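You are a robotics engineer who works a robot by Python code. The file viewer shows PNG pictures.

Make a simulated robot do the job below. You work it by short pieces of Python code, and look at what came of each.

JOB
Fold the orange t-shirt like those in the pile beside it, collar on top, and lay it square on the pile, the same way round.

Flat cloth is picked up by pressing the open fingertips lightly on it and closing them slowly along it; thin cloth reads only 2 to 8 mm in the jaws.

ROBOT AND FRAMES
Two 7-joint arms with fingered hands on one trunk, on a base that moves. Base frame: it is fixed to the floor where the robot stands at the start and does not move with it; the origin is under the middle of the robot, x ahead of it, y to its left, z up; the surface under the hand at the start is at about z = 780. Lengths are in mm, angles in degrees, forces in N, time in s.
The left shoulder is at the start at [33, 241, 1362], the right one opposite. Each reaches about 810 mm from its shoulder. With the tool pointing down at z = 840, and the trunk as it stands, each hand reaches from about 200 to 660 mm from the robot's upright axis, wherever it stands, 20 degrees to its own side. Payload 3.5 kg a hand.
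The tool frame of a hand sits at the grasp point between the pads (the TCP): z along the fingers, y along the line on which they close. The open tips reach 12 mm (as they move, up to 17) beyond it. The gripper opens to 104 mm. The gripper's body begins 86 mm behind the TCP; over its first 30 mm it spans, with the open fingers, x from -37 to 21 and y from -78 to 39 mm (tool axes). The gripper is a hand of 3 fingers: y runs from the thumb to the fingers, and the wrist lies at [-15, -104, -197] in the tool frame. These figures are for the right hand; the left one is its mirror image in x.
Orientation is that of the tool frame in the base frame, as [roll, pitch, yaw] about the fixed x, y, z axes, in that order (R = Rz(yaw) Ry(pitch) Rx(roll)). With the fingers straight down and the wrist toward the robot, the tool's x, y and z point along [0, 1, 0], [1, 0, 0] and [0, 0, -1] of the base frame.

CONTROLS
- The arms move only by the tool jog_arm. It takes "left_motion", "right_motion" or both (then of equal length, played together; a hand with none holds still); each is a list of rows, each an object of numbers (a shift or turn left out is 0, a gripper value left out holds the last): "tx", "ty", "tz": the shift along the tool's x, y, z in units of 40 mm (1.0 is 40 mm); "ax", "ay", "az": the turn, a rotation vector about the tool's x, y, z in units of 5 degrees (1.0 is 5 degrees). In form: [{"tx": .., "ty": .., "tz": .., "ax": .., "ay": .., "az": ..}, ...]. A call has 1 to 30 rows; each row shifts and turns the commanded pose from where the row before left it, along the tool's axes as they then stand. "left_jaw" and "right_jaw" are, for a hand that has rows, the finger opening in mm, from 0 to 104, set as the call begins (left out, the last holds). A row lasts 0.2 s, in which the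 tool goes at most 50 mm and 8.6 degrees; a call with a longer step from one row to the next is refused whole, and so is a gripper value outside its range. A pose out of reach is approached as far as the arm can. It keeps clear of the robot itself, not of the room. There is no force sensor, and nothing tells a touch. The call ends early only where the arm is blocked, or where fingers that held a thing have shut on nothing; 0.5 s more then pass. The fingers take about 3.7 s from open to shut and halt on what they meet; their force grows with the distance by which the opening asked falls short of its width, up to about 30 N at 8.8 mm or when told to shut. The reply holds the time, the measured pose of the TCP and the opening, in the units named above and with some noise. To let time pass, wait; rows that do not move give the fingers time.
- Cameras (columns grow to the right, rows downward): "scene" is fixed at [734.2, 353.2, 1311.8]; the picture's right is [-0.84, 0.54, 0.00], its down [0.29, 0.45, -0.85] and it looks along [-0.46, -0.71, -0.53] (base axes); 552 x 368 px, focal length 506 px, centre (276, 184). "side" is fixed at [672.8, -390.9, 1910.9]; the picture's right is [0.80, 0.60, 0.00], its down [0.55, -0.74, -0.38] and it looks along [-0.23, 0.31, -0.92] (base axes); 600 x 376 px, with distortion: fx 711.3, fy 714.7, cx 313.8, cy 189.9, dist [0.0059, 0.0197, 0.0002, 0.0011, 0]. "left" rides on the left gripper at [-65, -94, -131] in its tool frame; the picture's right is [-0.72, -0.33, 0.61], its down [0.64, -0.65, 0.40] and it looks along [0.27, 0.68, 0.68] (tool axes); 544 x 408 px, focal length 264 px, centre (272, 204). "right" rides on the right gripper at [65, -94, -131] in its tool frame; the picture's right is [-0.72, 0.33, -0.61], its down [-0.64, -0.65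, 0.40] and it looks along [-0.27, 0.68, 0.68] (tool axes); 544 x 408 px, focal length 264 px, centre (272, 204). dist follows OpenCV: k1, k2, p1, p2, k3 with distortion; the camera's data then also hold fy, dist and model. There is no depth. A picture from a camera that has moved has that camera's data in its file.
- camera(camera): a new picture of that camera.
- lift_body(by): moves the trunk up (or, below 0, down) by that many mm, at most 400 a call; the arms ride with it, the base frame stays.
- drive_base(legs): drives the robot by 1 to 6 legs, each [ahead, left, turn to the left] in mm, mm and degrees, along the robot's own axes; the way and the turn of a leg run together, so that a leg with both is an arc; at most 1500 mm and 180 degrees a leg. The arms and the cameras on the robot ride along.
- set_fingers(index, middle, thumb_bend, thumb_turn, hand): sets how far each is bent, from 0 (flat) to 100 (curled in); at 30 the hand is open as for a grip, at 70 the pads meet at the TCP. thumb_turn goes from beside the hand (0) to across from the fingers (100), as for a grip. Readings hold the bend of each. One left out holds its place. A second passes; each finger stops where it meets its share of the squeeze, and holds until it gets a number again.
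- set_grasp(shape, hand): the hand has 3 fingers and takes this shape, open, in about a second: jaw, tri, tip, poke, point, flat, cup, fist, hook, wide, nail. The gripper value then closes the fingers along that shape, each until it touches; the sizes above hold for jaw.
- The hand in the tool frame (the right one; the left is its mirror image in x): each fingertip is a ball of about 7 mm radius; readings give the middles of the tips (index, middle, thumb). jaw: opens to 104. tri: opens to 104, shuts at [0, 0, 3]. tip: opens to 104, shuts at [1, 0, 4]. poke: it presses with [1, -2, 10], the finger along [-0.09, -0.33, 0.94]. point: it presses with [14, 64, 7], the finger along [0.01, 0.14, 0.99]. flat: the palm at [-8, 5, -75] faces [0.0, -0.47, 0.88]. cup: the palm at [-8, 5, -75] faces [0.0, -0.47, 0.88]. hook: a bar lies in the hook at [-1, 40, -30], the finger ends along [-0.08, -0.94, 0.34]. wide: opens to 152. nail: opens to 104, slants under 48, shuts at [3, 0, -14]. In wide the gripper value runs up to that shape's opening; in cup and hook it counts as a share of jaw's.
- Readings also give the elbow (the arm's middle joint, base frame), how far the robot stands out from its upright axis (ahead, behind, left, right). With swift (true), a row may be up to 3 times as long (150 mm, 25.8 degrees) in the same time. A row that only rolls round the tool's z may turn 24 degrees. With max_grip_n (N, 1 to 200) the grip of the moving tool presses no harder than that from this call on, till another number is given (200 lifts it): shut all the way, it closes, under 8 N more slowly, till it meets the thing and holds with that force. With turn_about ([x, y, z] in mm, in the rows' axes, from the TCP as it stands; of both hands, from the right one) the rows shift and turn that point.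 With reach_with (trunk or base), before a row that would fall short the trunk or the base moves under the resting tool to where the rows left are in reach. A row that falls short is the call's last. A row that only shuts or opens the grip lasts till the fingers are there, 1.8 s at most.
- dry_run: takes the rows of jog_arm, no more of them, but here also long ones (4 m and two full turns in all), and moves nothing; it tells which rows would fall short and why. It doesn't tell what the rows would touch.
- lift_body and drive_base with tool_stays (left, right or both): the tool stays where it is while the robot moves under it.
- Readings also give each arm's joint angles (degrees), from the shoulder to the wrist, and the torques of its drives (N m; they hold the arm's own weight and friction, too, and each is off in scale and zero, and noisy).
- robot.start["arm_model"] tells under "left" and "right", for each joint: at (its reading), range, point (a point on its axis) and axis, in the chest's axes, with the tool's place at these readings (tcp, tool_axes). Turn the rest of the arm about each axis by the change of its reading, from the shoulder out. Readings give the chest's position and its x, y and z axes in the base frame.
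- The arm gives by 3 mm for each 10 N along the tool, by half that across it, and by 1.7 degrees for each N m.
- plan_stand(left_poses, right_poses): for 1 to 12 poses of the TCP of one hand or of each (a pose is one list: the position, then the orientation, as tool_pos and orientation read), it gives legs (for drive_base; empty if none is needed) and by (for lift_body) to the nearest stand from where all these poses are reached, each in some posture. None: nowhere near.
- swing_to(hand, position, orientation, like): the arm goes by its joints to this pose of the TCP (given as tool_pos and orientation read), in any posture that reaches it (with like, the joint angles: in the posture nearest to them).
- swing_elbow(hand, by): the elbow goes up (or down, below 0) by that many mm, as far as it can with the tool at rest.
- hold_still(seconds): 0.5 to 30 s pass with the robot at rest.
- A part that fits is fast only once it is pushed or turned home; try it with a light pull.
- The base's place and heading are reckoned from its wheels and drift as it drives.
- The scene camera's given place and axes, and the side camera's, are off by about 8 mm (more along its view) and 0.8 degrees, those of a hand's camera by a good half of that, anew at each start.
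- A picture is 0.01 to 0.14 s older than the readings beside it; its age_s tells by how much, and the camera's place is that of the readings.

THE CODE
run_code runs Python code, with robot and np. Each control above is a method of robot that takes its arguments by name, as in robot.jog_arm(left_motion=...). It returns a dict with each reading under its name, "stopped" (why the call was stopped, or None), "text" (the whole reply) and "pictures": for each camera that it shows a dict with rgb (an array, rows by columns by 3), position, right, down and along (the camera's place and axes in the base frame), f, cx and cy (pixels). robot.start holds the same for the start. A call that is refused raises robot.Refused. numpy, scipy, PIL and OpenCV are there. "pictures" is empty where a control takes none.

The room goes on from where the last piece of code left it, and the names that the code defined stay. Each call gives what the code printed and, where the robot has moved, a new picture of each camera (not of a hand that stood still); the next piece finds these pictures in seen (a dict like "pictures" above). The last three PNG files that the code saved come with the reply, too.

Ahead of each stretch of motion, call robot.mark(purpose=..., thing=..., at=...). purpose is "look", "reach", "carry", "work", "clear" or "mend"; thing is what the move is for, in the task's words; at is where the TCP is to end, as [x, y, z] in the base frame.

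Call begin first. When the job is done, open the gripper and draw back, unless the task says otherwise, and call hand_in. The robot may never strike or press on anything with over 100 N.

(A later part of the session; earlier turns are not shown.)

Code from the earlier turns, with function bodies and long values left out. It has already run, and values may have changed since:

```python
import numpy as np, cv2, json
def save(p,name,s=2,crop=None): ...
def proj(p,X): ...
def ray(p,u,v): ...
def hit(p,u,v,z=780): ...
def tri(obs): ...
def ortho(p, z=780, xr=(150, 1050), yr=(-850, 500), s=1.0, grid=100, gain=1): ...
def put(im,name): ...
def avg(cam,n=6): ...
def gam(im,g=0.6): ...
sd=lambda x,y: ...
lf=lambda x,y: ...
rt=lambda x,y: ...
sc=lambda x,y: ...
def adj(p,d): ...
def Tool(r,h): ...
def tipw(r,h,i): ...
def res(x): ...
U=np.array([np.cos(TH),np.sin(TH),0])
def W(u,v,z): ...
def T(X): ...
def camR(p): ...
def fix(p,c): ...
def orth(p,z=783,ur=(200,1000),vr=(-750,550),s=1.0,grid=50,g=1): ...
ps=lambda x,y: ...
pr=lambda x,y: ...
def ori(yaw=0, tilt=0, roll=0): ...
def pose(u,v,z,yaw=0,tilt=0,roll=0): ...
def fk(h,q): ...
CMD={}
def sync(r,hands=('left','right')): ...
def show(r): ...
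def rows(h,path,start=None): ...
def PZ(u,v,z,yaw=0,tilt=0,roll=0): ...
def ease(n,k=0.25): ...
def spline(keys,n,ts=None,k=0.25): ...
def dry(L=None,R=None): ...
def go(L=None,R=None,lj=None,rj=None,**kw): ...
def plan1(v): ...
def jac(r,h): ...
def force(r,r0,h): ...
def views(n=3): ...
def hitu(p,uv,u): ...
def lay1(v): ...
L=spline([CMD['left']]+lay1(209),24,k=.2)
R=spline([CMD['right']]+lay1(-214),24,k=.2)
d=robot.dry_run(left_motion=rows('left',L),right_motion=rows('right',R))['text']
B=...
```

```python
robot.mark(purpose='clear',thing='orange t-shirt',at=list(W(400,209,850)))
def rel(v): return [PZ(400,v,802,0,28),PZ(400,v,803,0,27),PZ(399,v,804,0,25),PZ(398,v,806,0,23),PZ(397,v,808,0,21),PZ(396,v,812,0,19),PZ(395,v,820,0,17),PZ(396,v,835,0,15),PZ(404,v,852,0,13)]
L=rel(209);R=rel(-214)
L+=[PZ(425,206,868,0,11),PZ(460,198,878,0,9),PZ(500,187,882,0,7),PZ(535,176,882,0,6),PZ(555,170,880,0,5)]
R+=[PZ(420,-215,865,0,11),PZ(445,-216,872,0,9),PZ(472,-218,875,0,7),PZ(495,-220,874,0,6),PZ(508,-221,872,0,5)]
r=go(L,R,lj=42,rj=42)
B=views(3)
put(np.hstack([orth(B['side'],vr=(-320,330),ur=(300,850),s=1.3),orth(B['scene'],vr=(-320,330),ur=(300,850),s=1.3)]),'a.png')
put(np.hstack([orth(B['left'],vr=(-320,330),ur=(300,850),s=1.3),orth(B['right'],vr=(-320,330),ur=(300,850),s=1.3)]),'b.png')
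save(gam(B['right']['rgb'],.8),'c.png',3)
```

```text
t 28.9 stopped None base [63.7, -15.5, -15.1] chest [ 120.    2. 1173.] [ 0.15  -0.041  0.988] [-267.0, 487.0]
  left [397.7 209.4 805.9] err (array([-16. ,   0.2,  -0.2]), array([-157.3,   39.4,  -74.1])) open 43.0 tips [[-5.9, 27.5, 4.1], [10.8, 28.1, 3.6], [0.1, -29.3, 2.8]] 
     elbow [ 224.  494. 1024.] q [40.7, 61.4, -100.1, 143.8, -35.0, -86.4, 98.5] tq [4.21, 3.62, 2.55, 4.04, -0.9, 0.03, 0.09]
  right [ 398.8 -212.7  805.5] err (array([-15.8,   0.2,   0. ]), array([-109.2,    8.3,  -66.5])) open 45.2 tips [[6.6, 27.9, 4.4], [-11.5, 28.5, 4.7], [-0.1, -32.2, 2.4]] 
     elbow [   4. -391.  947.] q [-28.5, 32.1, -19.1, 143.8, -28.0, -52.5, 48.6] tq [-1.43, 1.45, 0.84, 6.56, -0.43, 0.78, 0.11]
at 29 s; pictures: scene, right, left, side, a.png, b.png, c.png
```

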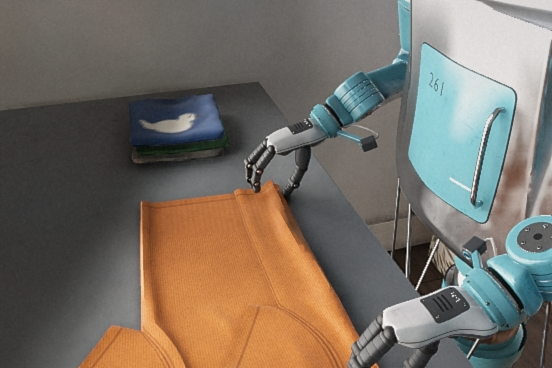

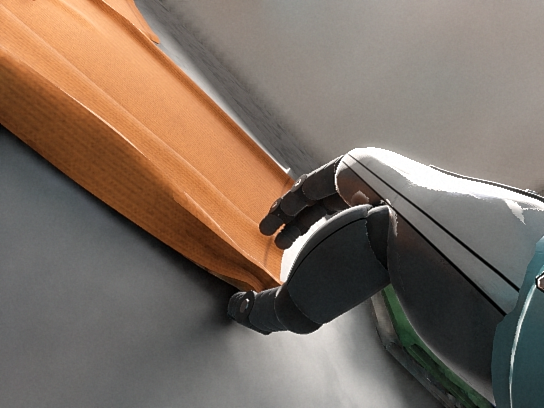

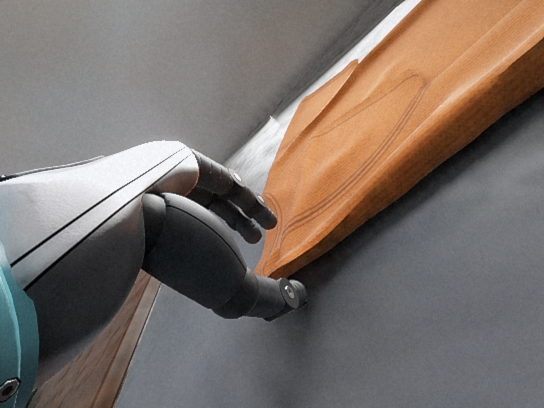

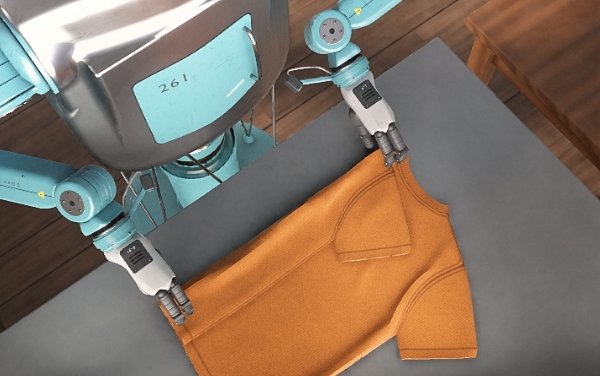

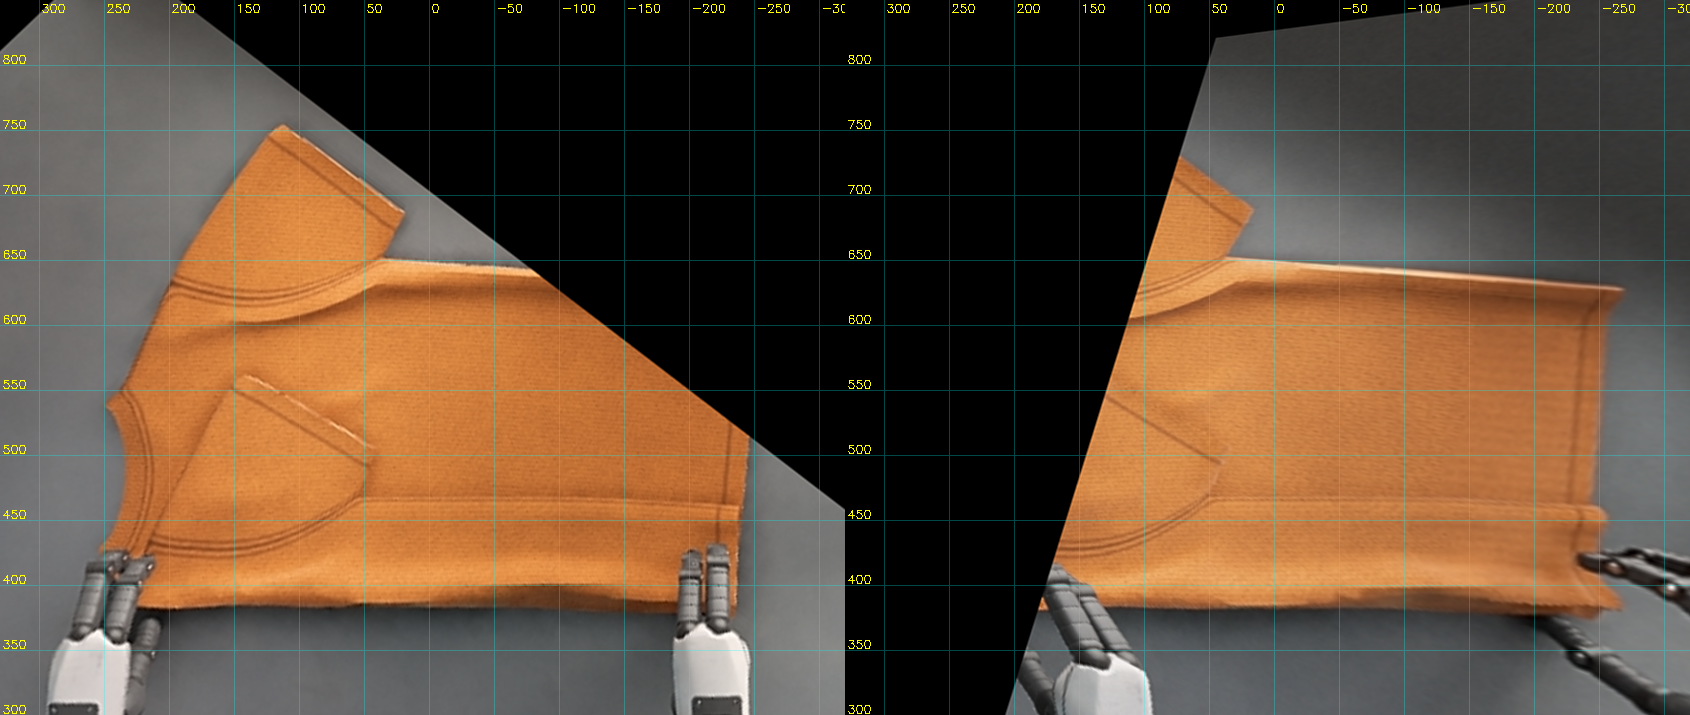

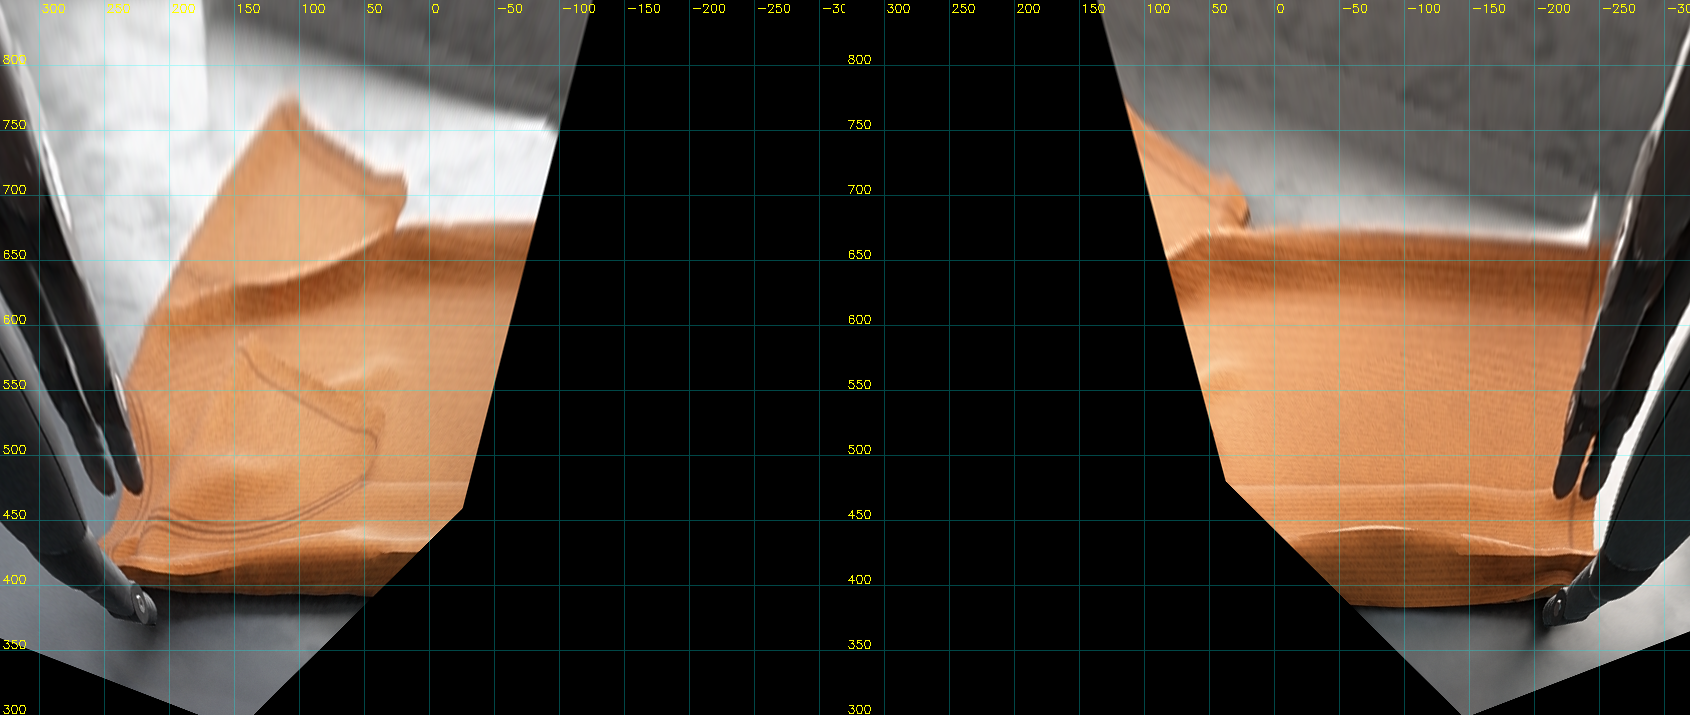

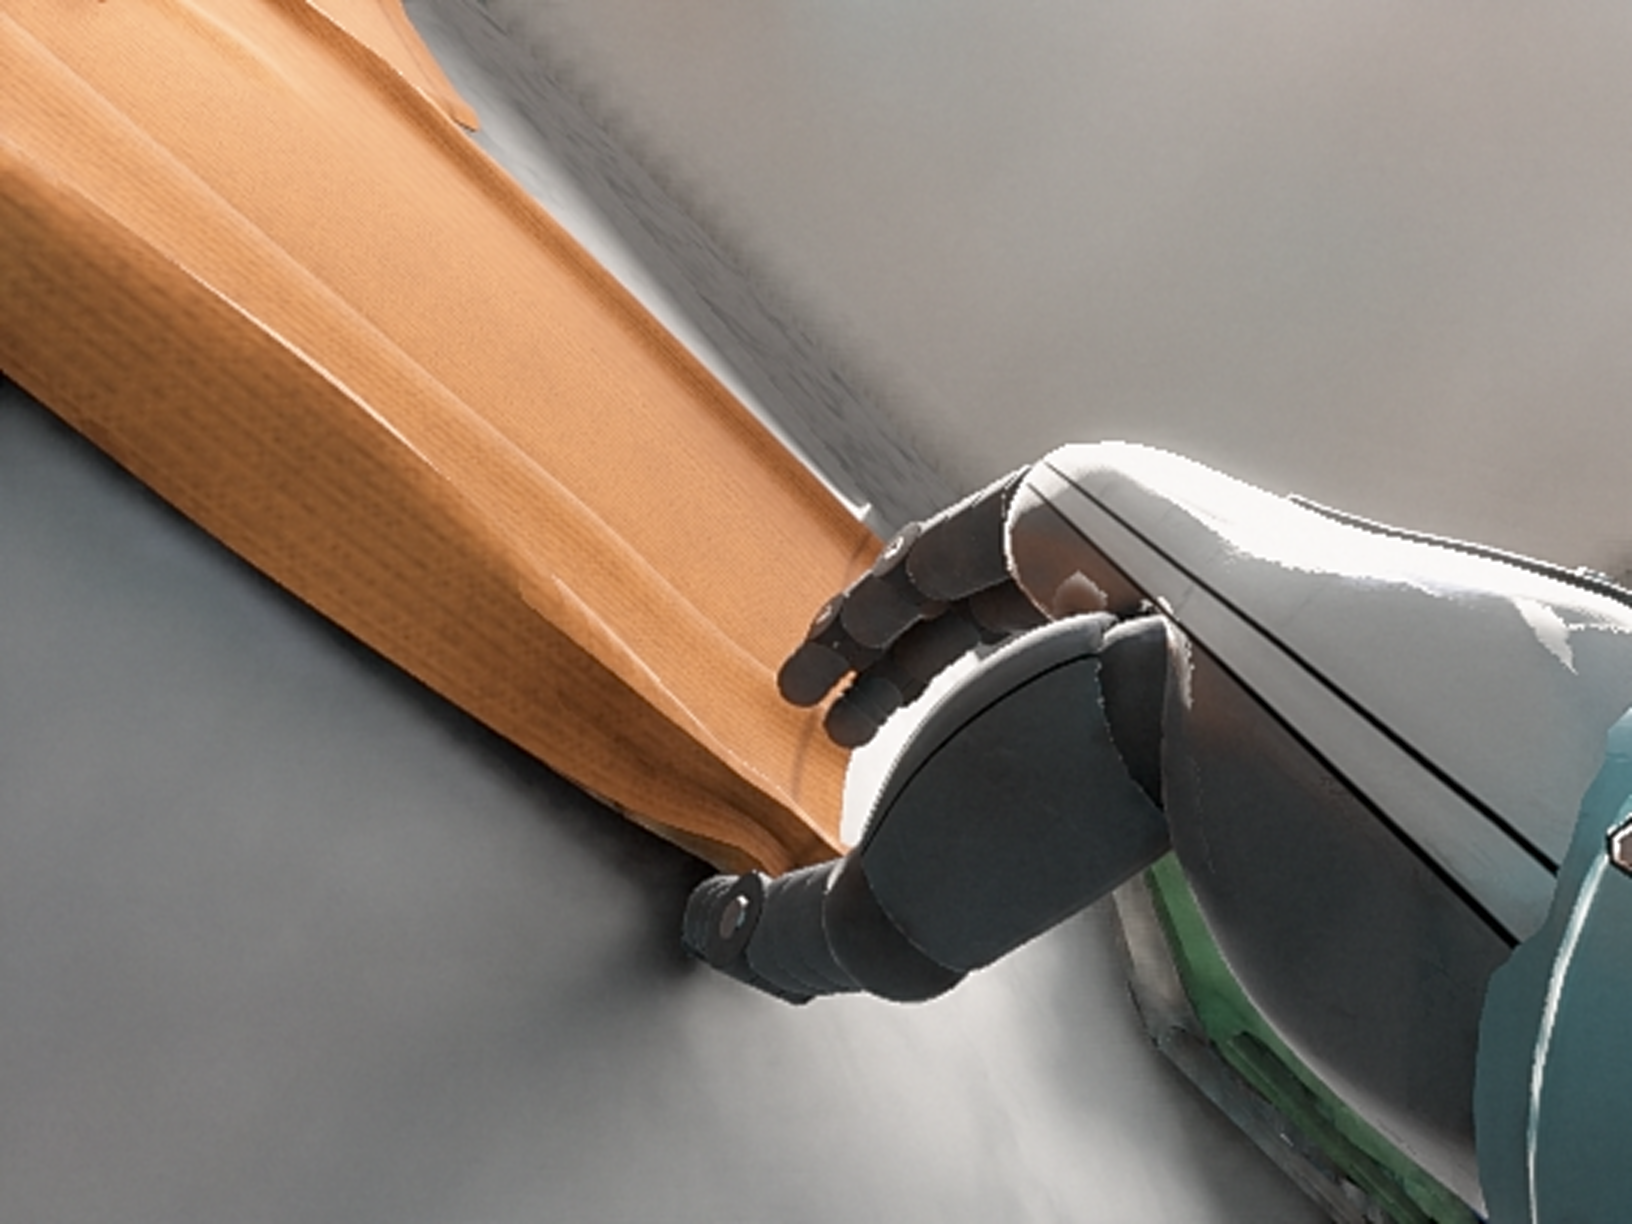

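```python
print(r['text'][:400])
robot.mark(purpose='clear',thing='orange t-shirt',at=list(W(398,209,856)))
r=robot.lift_body(by=50);sync(r);show(r)
def go2(L=None,R=None,lj=None,rj=None,**kw):
    k={}
    if L is not None:k['left_motion']=rows('left',L)
    if R is not None:k['right_motion']=rows('right',R)
    d=robot.dry_run(**k)['text']
    if not d.startswith('every row'):
        print('NOT MOVED:',d);return None
    return go(L,R,lj,rj,**kw)
B=views(3)
put(np.hstack([orth(B['side'],vr=(-320,330),ur=(300,850),s=1.3),orth(B['scene'],vr=(-320,330),ur=(300,850),s=1.3)]),'a.png')
put(np.hstack([orth(B['left'],vr=(-320,330),ur=(300,850),s=1.3),orth(B['right'],vr=(-320,330),ur=(300,850),s=1.3)]),'b.png')
save(gam(B['scene']['rgb'],.8),'c.png',5,(70,165,390,368))
```

```text
time_s: 28.9
left_tool_pos: [438.7, 97.8, 805.9]
left_orientation: [159.0, -0.2, 75.0]
left_opening: 43.0
left_shape: jaw
left_bend: [54.0, 54.0, 54.0, 100.0]
left_fingertips: [[-5.9, 27.5, 4.1], [10.8, 28.1, 3.6], [0.1, -29.3, 2.8]]
left_joint angles: [40.7, 61.4, -100.1, 143.8, -35.0, -86.4, 98.5]
left_joint torques: [4.21, 3.62, 2.55, 4.04, -0.9, 0.03, 0.09]
left_elbow: [346.0, 418.0, 1024.0]
l
t 30.1 stopped None base [63.7, -15.5, -15.1] chest [ 106.    2. 1222.] [ 0.111 -0.03   0.993] [-317.0, 437.0]
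  left [398.5 209.1 855.3] err (array([0., 0., 0.]), array([0., 0., 0.])) open 42.2 tips [[-5.9, 27.5, 4.1], [10.8, 28.1, 3.6], [0.1, -29.3, 2.8]] 
     elbow [ 114.  478. 1028.] q [-2.2, 55.2, -51.9, 142.4, -33.7, -71.2, 77.7] tq [2.27, 5.25, 2.47, 4.65, -0.88, 0.19, 0.0]
  right [ 398.8 -212.9  854.2] err (array([0., 0., 0.]), array([0., 0., 0.])) open 42.8 tips [[6.6, 27.9, 4.4], [-11.5, 28.5, 4.7], [0.1, -29.3, 2.8]] 
     elbow [ -35. -310.  973.] q [-32.1, 14.7, -9.4, 142.4, -15.0, -47.0, 24.1] tq [-1.0, 1.14, 0.07, 7.02, -0.19, 0.86, 0.08]
at 30 s; pictures: scene, right, left, side, a.png, b.png, c.png
```

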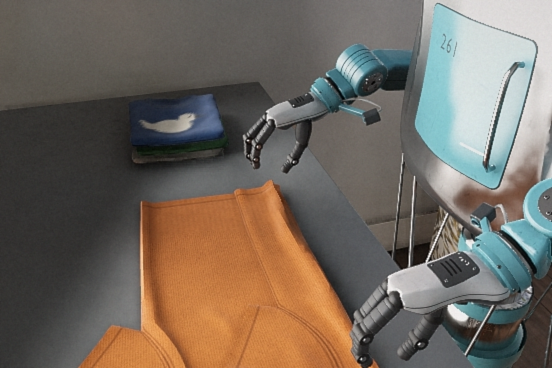

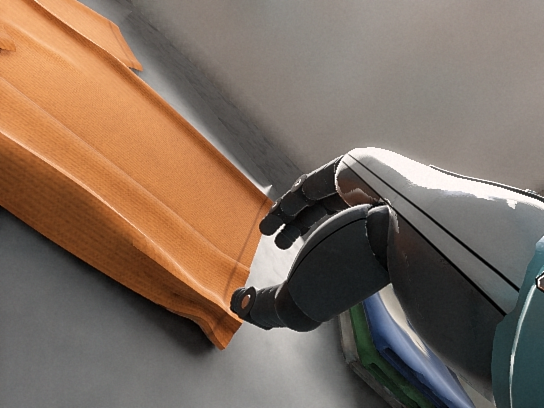

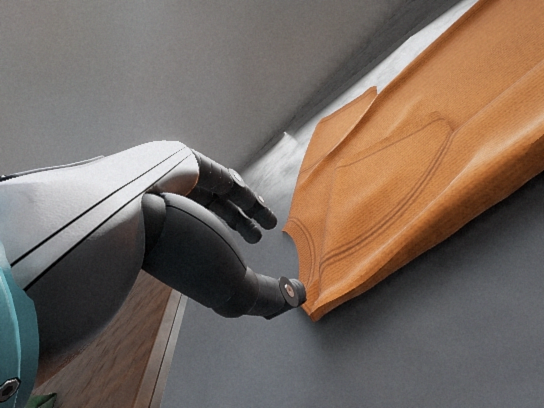

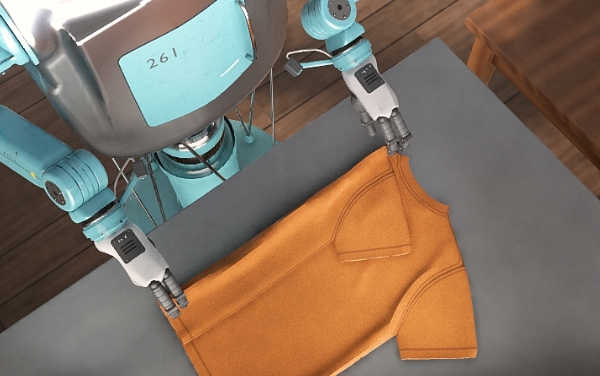

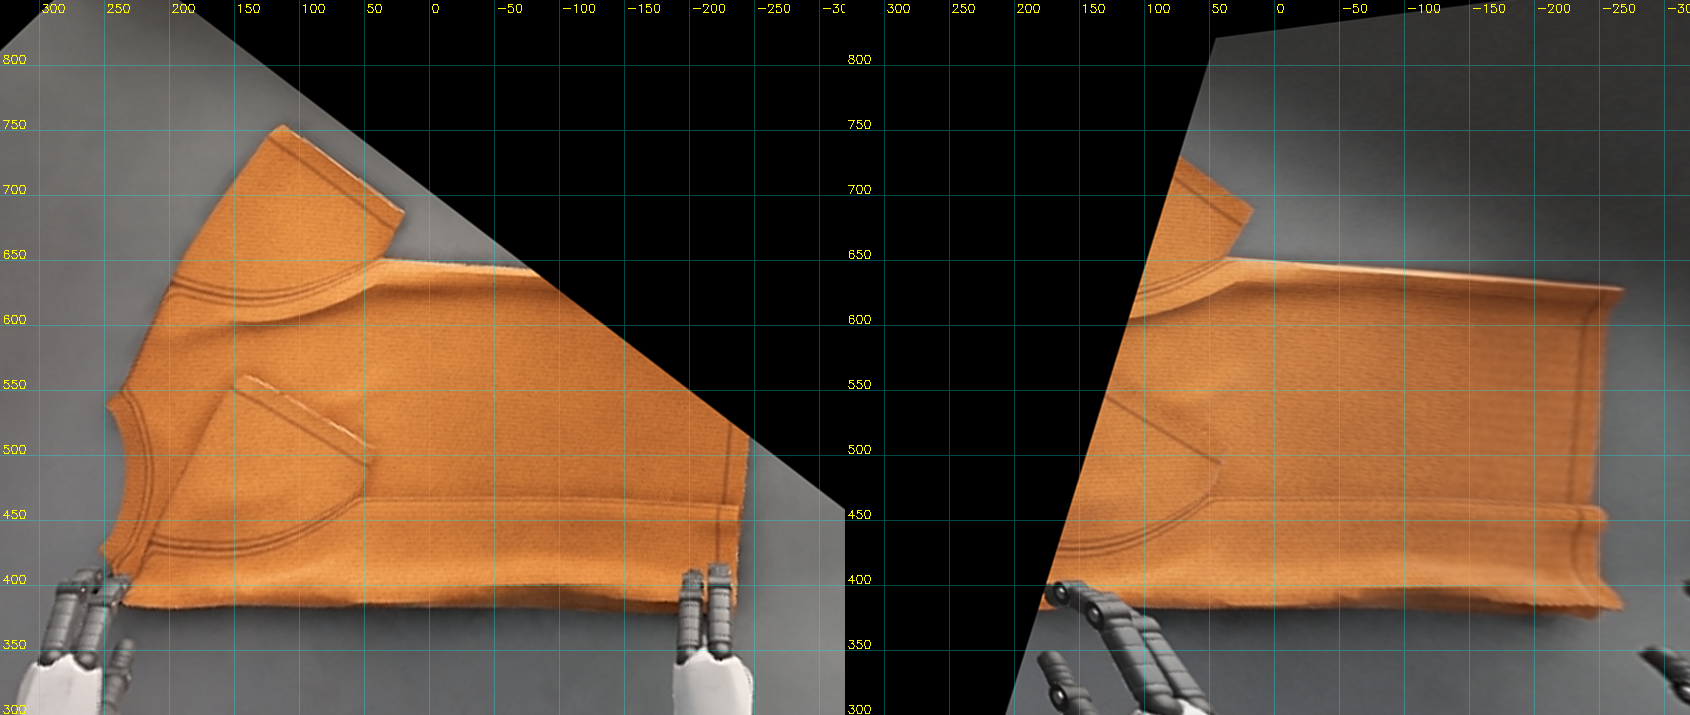

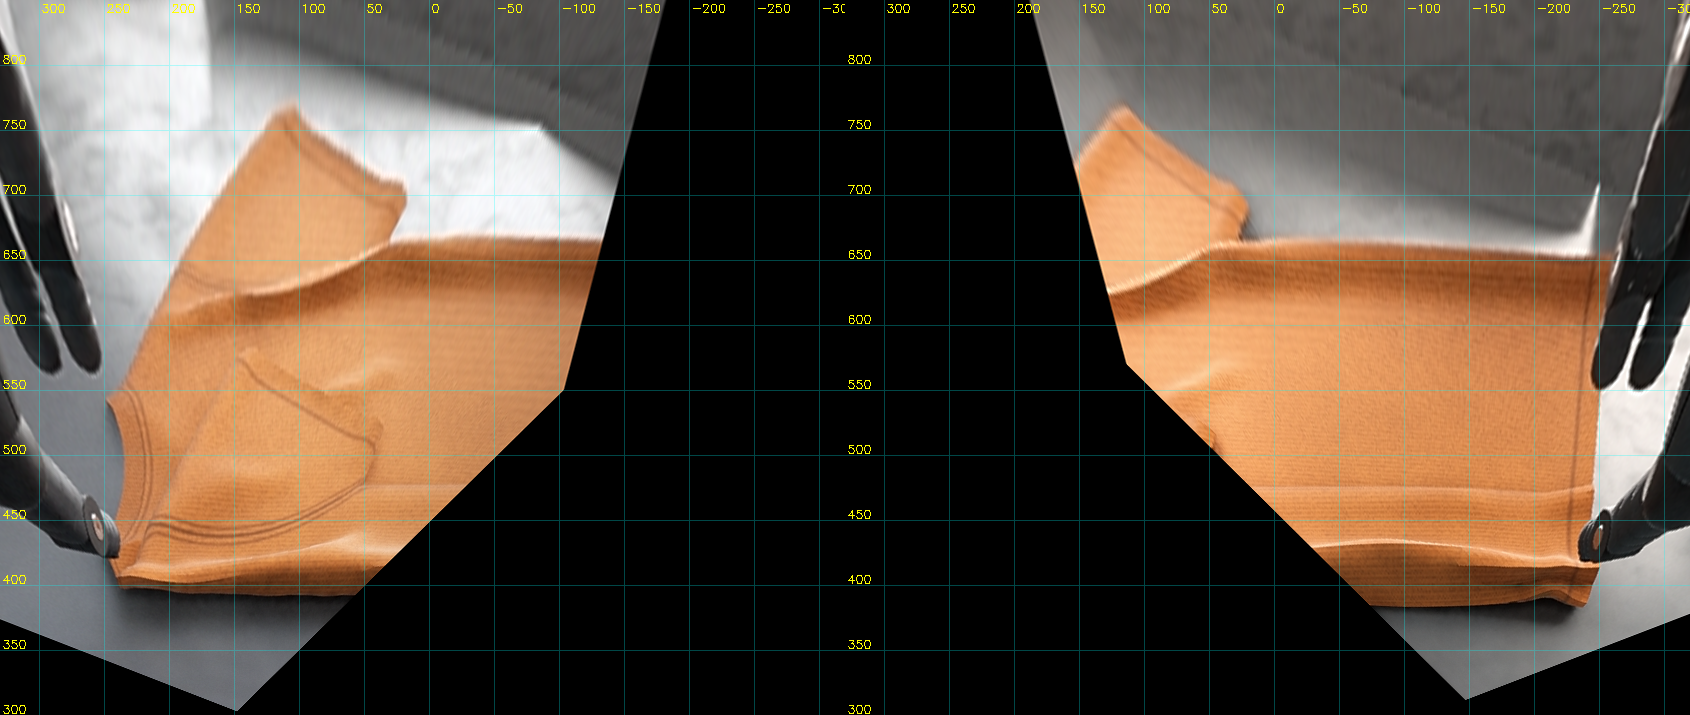

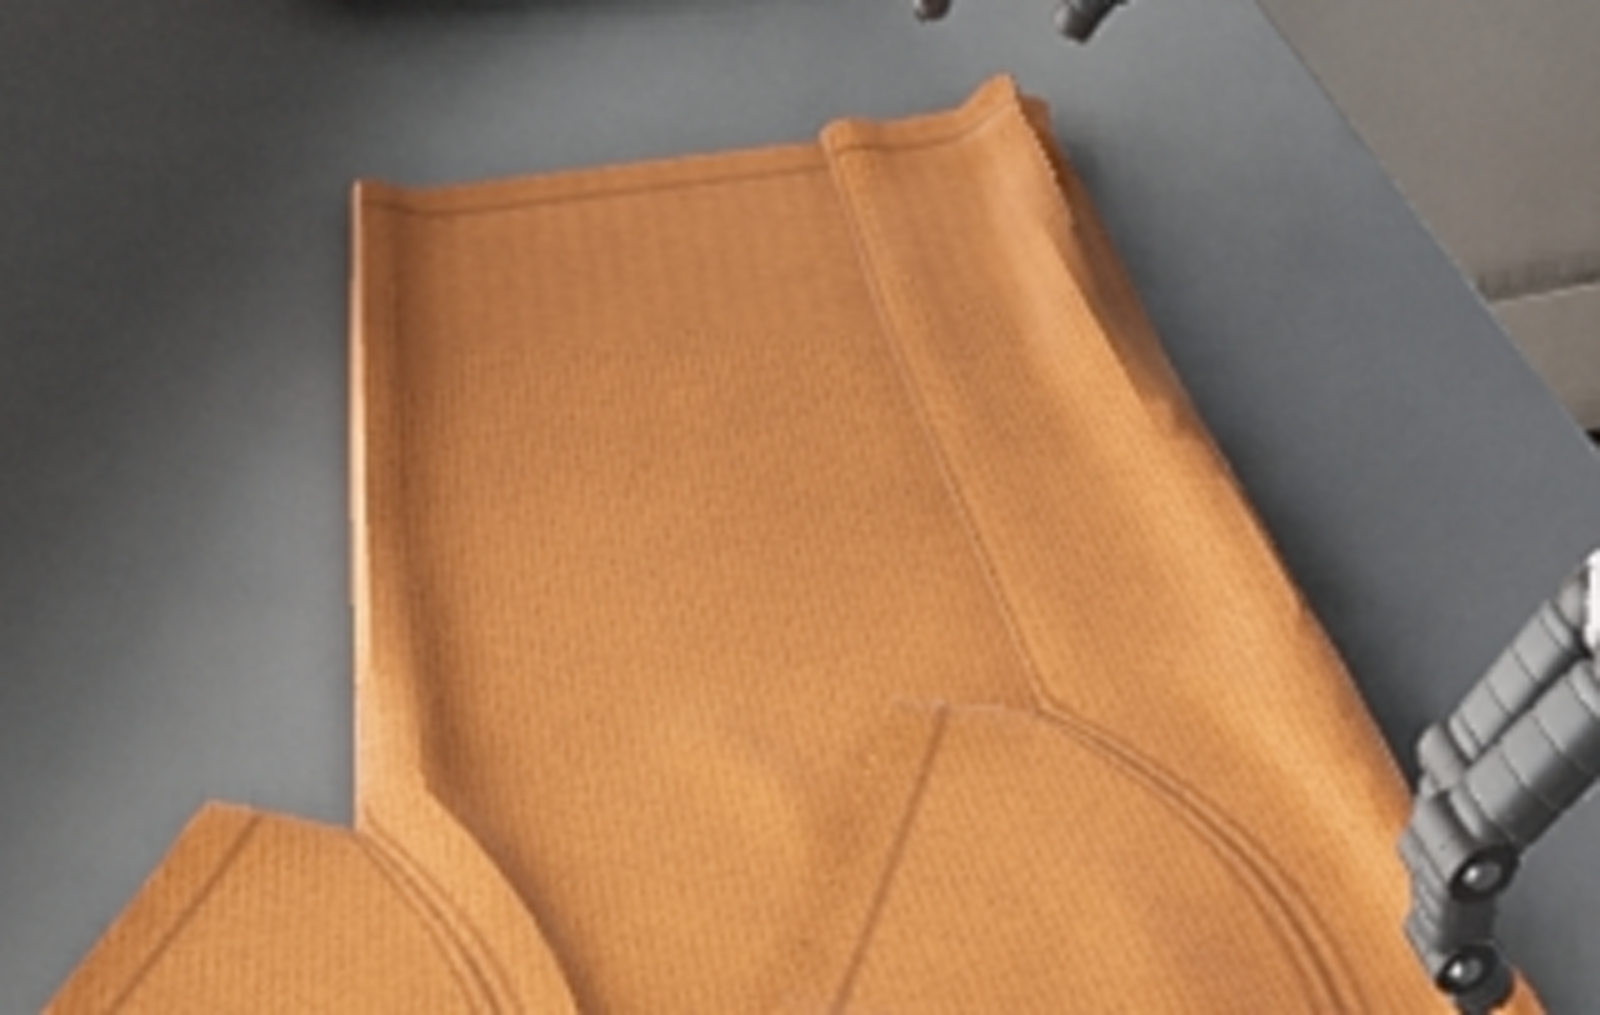

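```python
robot.mark(purpose='reach',thing='orange t-shirt',at=list(W(716,98,792)))
L=spline([CMD['left'],PZ(520,170,862,-7,13),PZ(680,108,840,-18,3),PZ(716,98,808,-20,1)],13)
R=spline([CMD['right'],PZ(490,-218,858,0,12),PZ(600,-226,838,0,2),PZ(622,-228,812,0,-1)],13)
r=go2(L,R,lj=30,rj=24)
if r:
    B=views(2)
    for h,nm in(('left','a.png'),('right','b.png')):
        im=cv2.resize(gam(B[h]['rgb'],.7),None,fx=3,fy=3,interpolation=cv2.INTER_CUBIC)
        for i in range(3):
            X=tipw(r,h,i);X[2]=783;q=proj(B[h],X)*3;cv2.circle(im,(int(q[0]),int(q[1])),6,(0,255,0),2)
        put(im[300:1150,400:1250],nm)
```

```text
t 33.0 stopped None base [63.7, -15.5, -15.1] chest [ 105.    2. 1223.] [ 0.11  -0.03   0.994] [-317.0, 437.0]
  left [715.4  97.7 809.8] err (array([-0.1, -0. ,  0.1]), array([-0.6, -0.3,  1.8])) open 30.5 tips [[-5.6, 22.1, 3.7], [10.4, 21.8, 3.6], [0.7, -22.6, 2.7]] 
     elbow [ 372.  274. 1050.] q [58.7, 10.4, -54.6, 51.6, 36.1, -47.7, 14.9] tq [14.09, -1.14, 3.41, 3.4, -0.19, 0.72, 0.07]
  right [ 622.1 -228.7  814.5] err (array([-0.3,  0. ,  0. ]), array([ 0.1, -0.7,  2.5])) open 23.5 tips [[5.9, 19.8, 3.6], [-10.7, 18.6, 4.3], [0.3, -18.9, 3.4]] 
     elbow [ 253. -297.  952.] q [26.4, 12.3, -12.2, 91.5, 8.4, -72.8, 12.8] tq [6.18, 0.72, 1.12, 6.66, -0.09, 0.76, 0.06]
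at 33 s; pictures: scene, right, left, side, a.png, b.png
```

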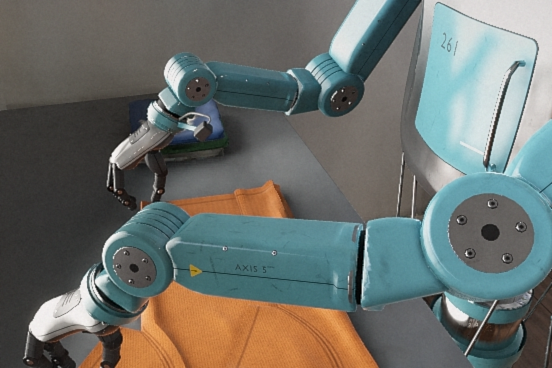

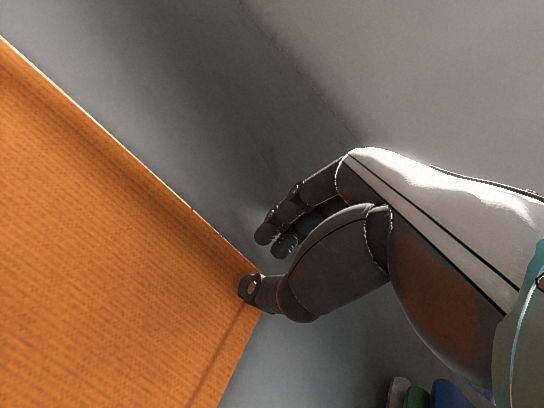

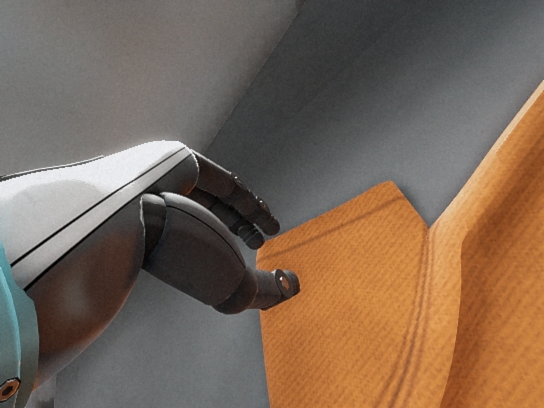

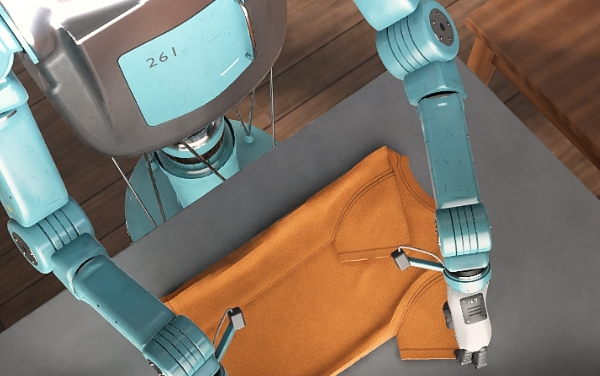

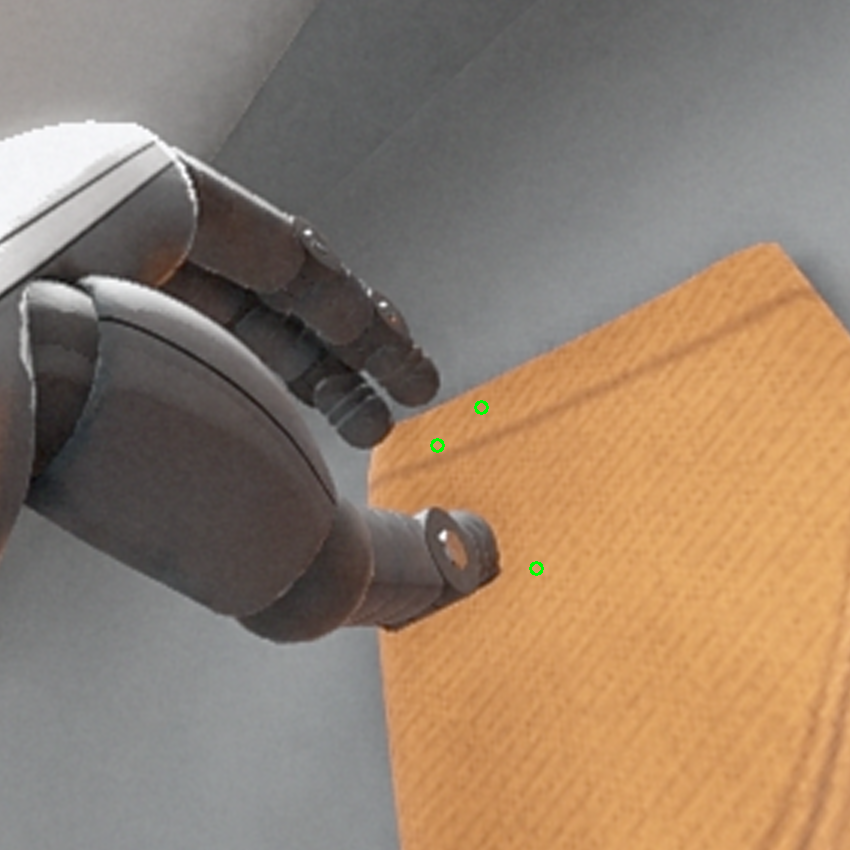

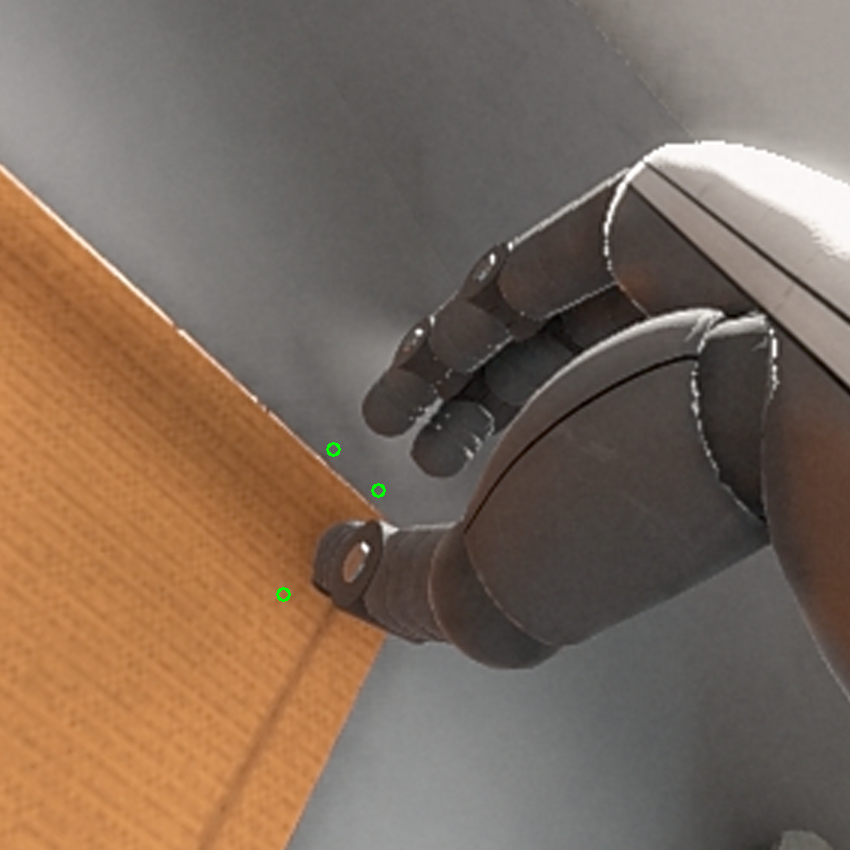

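```python
r0=r
for h in('left','right'): CMD[h]=(CMD[h][0]+np.array([0,0,1.3]),CMD[h][1])
L=spline([CMD['left'],PZ(718,97,791,-20,1)],5)
R=spline([CMD['right'],PZ(622,-228,790,0,-2)],5)
r=go2(L,R)
print([force(r,r0,h) for h in('left','right')])
```

```text
t 34.3 stopped None base [63.7, -15.5, -15.1] chest [ 104.    2. 1223.] [ 0.109 -0.029  0.994] [-317.0, 437.0]
  left [717.6  96.7 793.2] err (array([-0.2, -0. ,  0.1]), array([-0.4, -0.3,  2.2])) open 31.0 tips [[-5.6, 22.1, 3.7], [10.4, 21.8, 3.6], [0.7, -22.6, 2.7]] 
     elbow [ 373.  262. 1049.] q [58.7, 8.1, -54.6, 45.8, 36.6, -44.0, 12.7] tq [12.93, -0.99, 2.3, 2.72, -0.03, 0.38, -0.03]
  right [ 622.6 -228.1  792.7] err (array([-0.4, -0.1,  0. ]), array([ 0.6, -0.1,  2.7])) open 23.5 tips [[5.5, 18.8, 3.0], [-10.7, 18.6, 4.3], [0.4, -20.8, 2.8]] 
     elbow [ 252. -294.  952.] q [26.4, 11.8, -12.6, 87.2, 8.1, -69.5, 12.5] tq [5.67, 1.25, 1.1, 4.72, -0.03, 0.42, 0.01]
[array([ 0.6, -0.1,  2. ]), array([-4.1,  0.7,  5.5])]
at 34 s; pictures: scene, right, left, side
```

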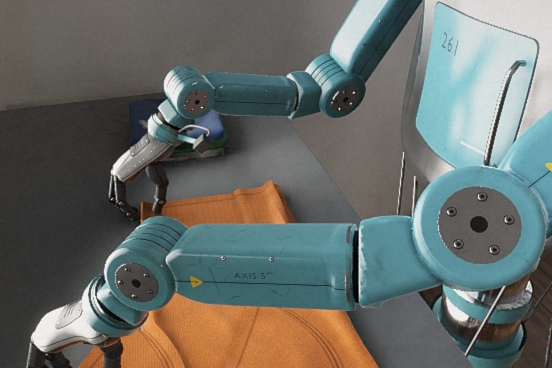

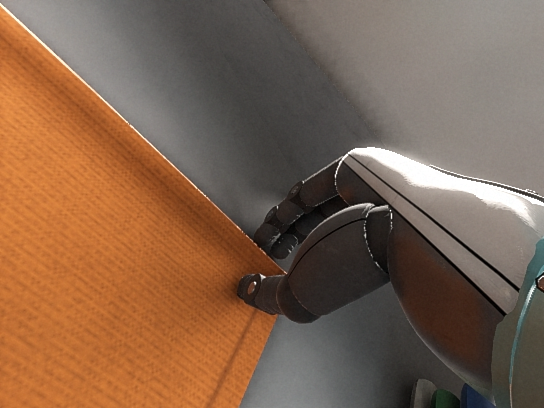

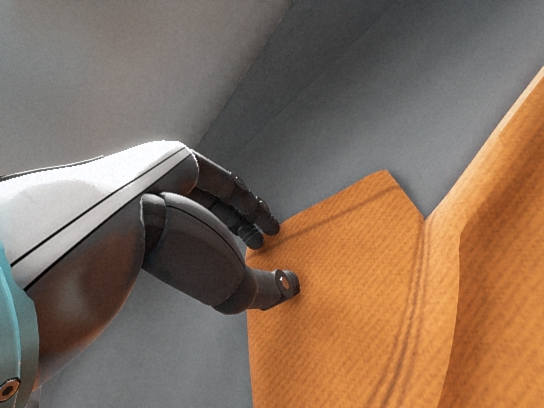

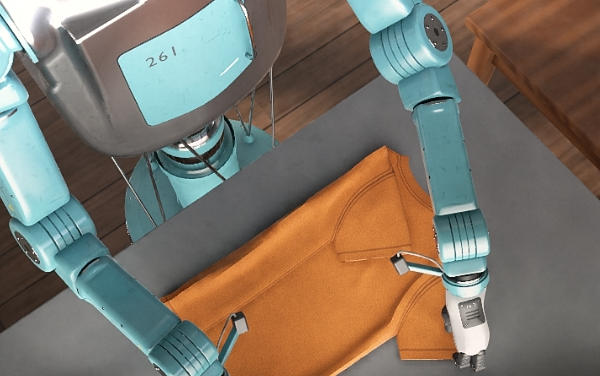

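```python
robot.mark(purpose='work',thing='orange t-shirt',at=list(W(712,99,792)))
L=spline([CMD['left'],PZ(712,99,790.5,-20,1)],5)+[PZ(712,99,790.5,-20,1)]*2
R=spline([CMD['right'],PZ(617,-228,790,0,-1)],5)+[PZ(617,-228,790,0,-1)]*2
r=go2(L,R,lj=0,rj=0)
B=views(2)
save(gam(B['left']['rgb'],.7),'a.png',4,(200,120,500,400))
save(gam(B['right']['rgb'],.7),'b.png',4,(100,120,400,400))
```

```text
t 36.2 stopped None base [63.7, -15.5, -15.1] chest [ 105.    2. 1223.] [ 0.109 -0.03   0.994] [-317.0, 437.0]
  left [712.7  98.2 793.8] err (array([-0.3, -0. ,  0.1]), array([ 0.7, -0.8,  3.3])) open 0.0 tips [[-5.6, 2.3, 3.9], [11.2, 2.2, 4.2], [-0.7, -11.2, 2.9]] 
     elbow [ 369.  269. 1045.] q [57.6, 9.6, -54.6, 49.1, 35.7, -45.0, 14.2] tq [11.25, 0.23, 2.44, 2.04, -0.15, -0.12, -0.06]
  right [ 617.2 -228.2  793.3] err (array([-0.1, -0.1, -0.1]), array([ 0.2, -0.2,  3.3])) open 0.0 tips [[7.1, 1.4, 4.4], [-11.0, 2.1, 3.6], [0.3, -7.8, 3.1]] 
     elbow [ 245. -295.  949.] q [24.8, 12.1, -12.5, 89.3, 7.8, -69.3, 12.9] tq [5.2, 1.18, 0.84, 4.83, -0.2, 0.44, 0.01]
at 37 s; pictures: scene, right, left, side, a.png, b.png
```

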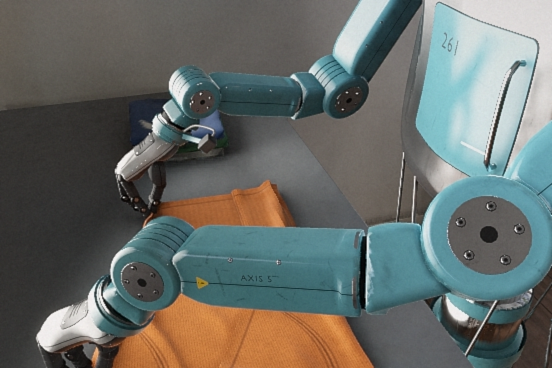

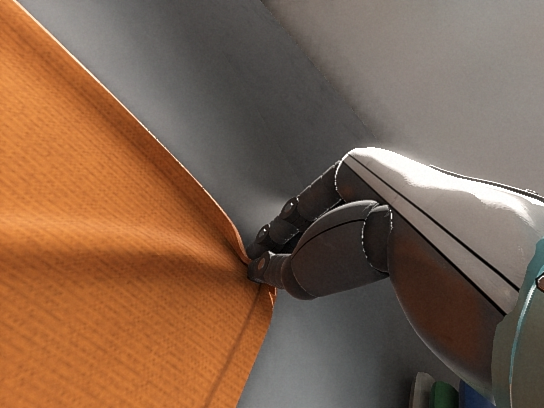

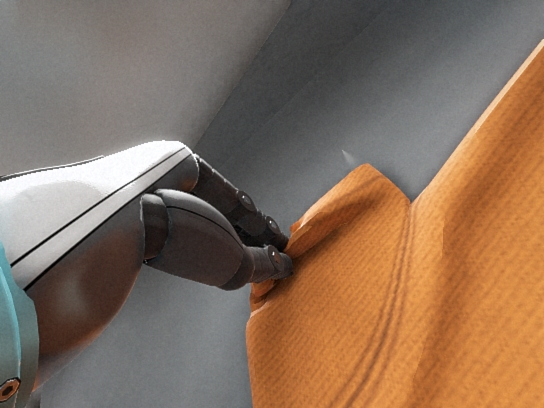

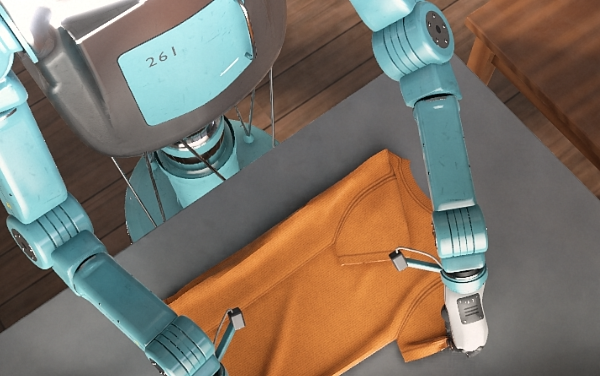

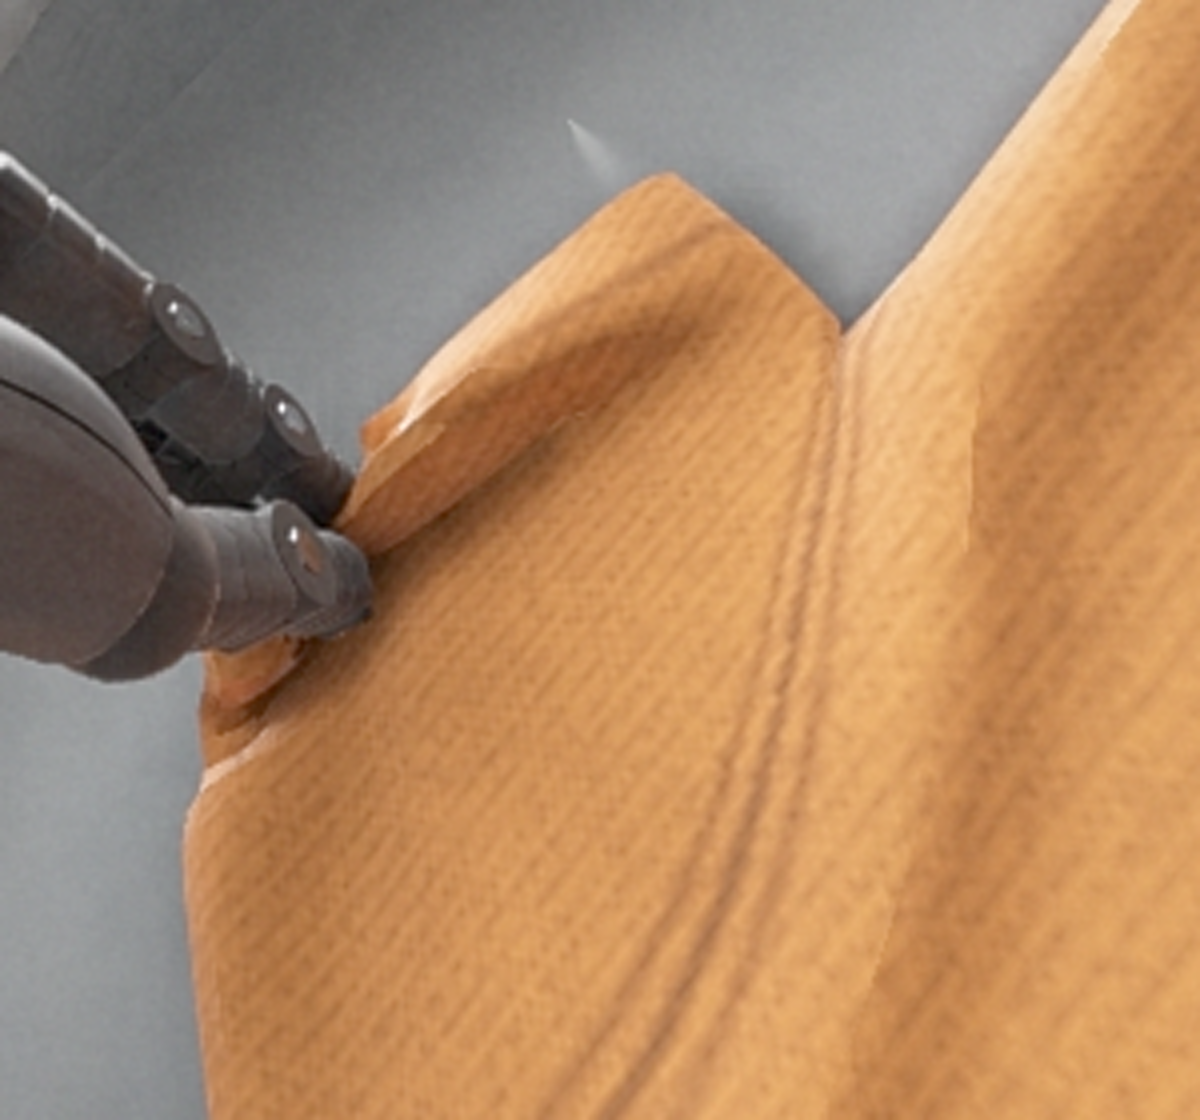

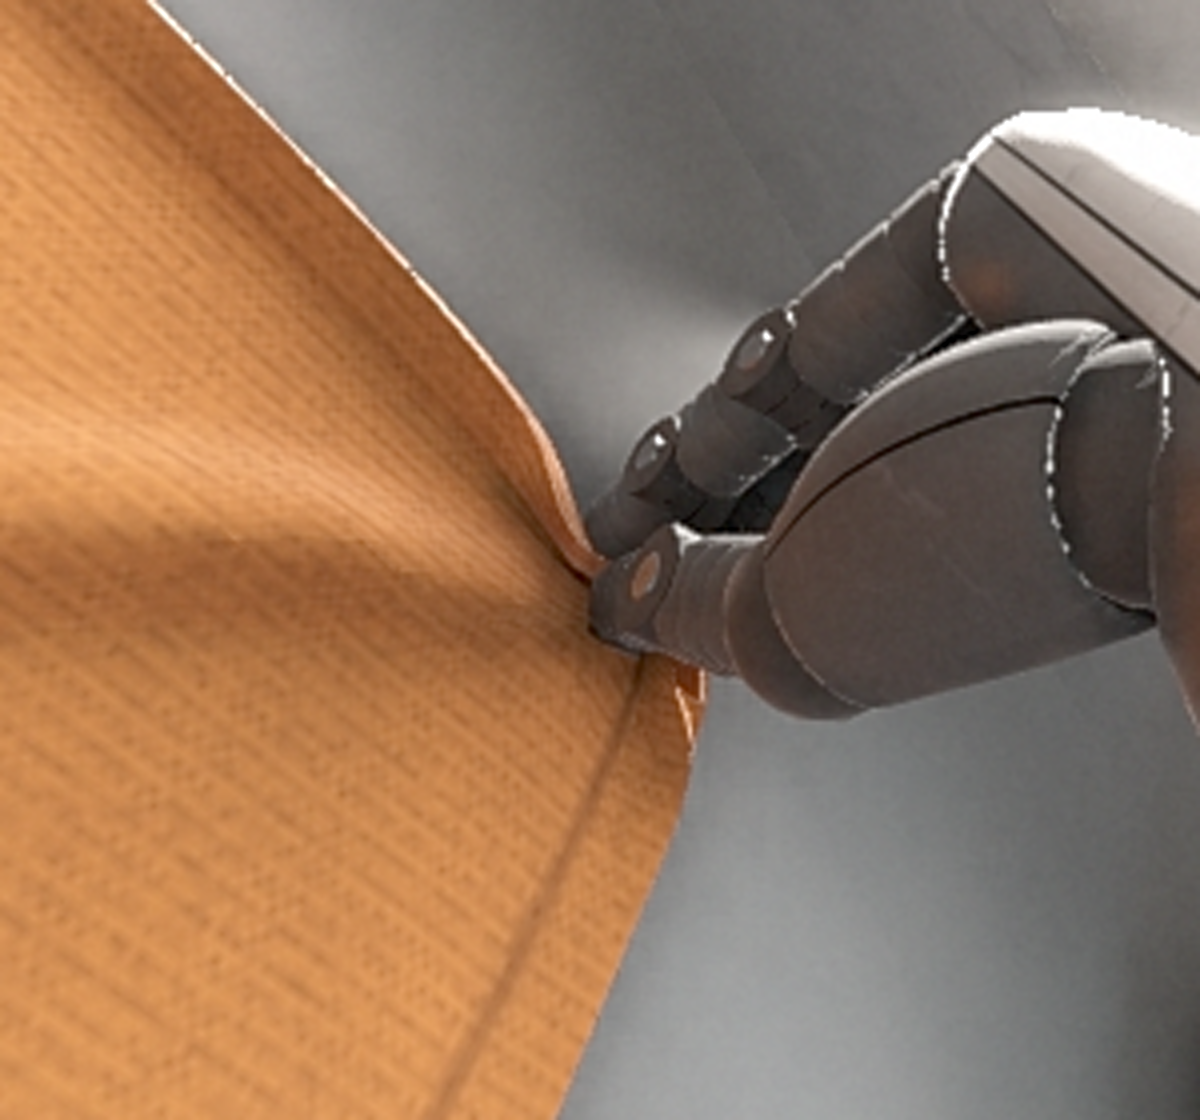

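```python
def four(B,z=783,vr=(-320,330),ur=(300,850),s=1.3,g=1):
    put(np.hstack([orth(B['side'],z,ur,vr,s,g=g),orth(B['scene'],z,ur,vr,s,g=g)]),'a.png')
    put(np.hstack([orth(B['left'],z,ur,vr,s,g=g),orth(B['right'],z,ur,vr,s,g=g)]),'b.png')
four(B)
```

```text
at 37 s; pictures: a.png, b.png
```

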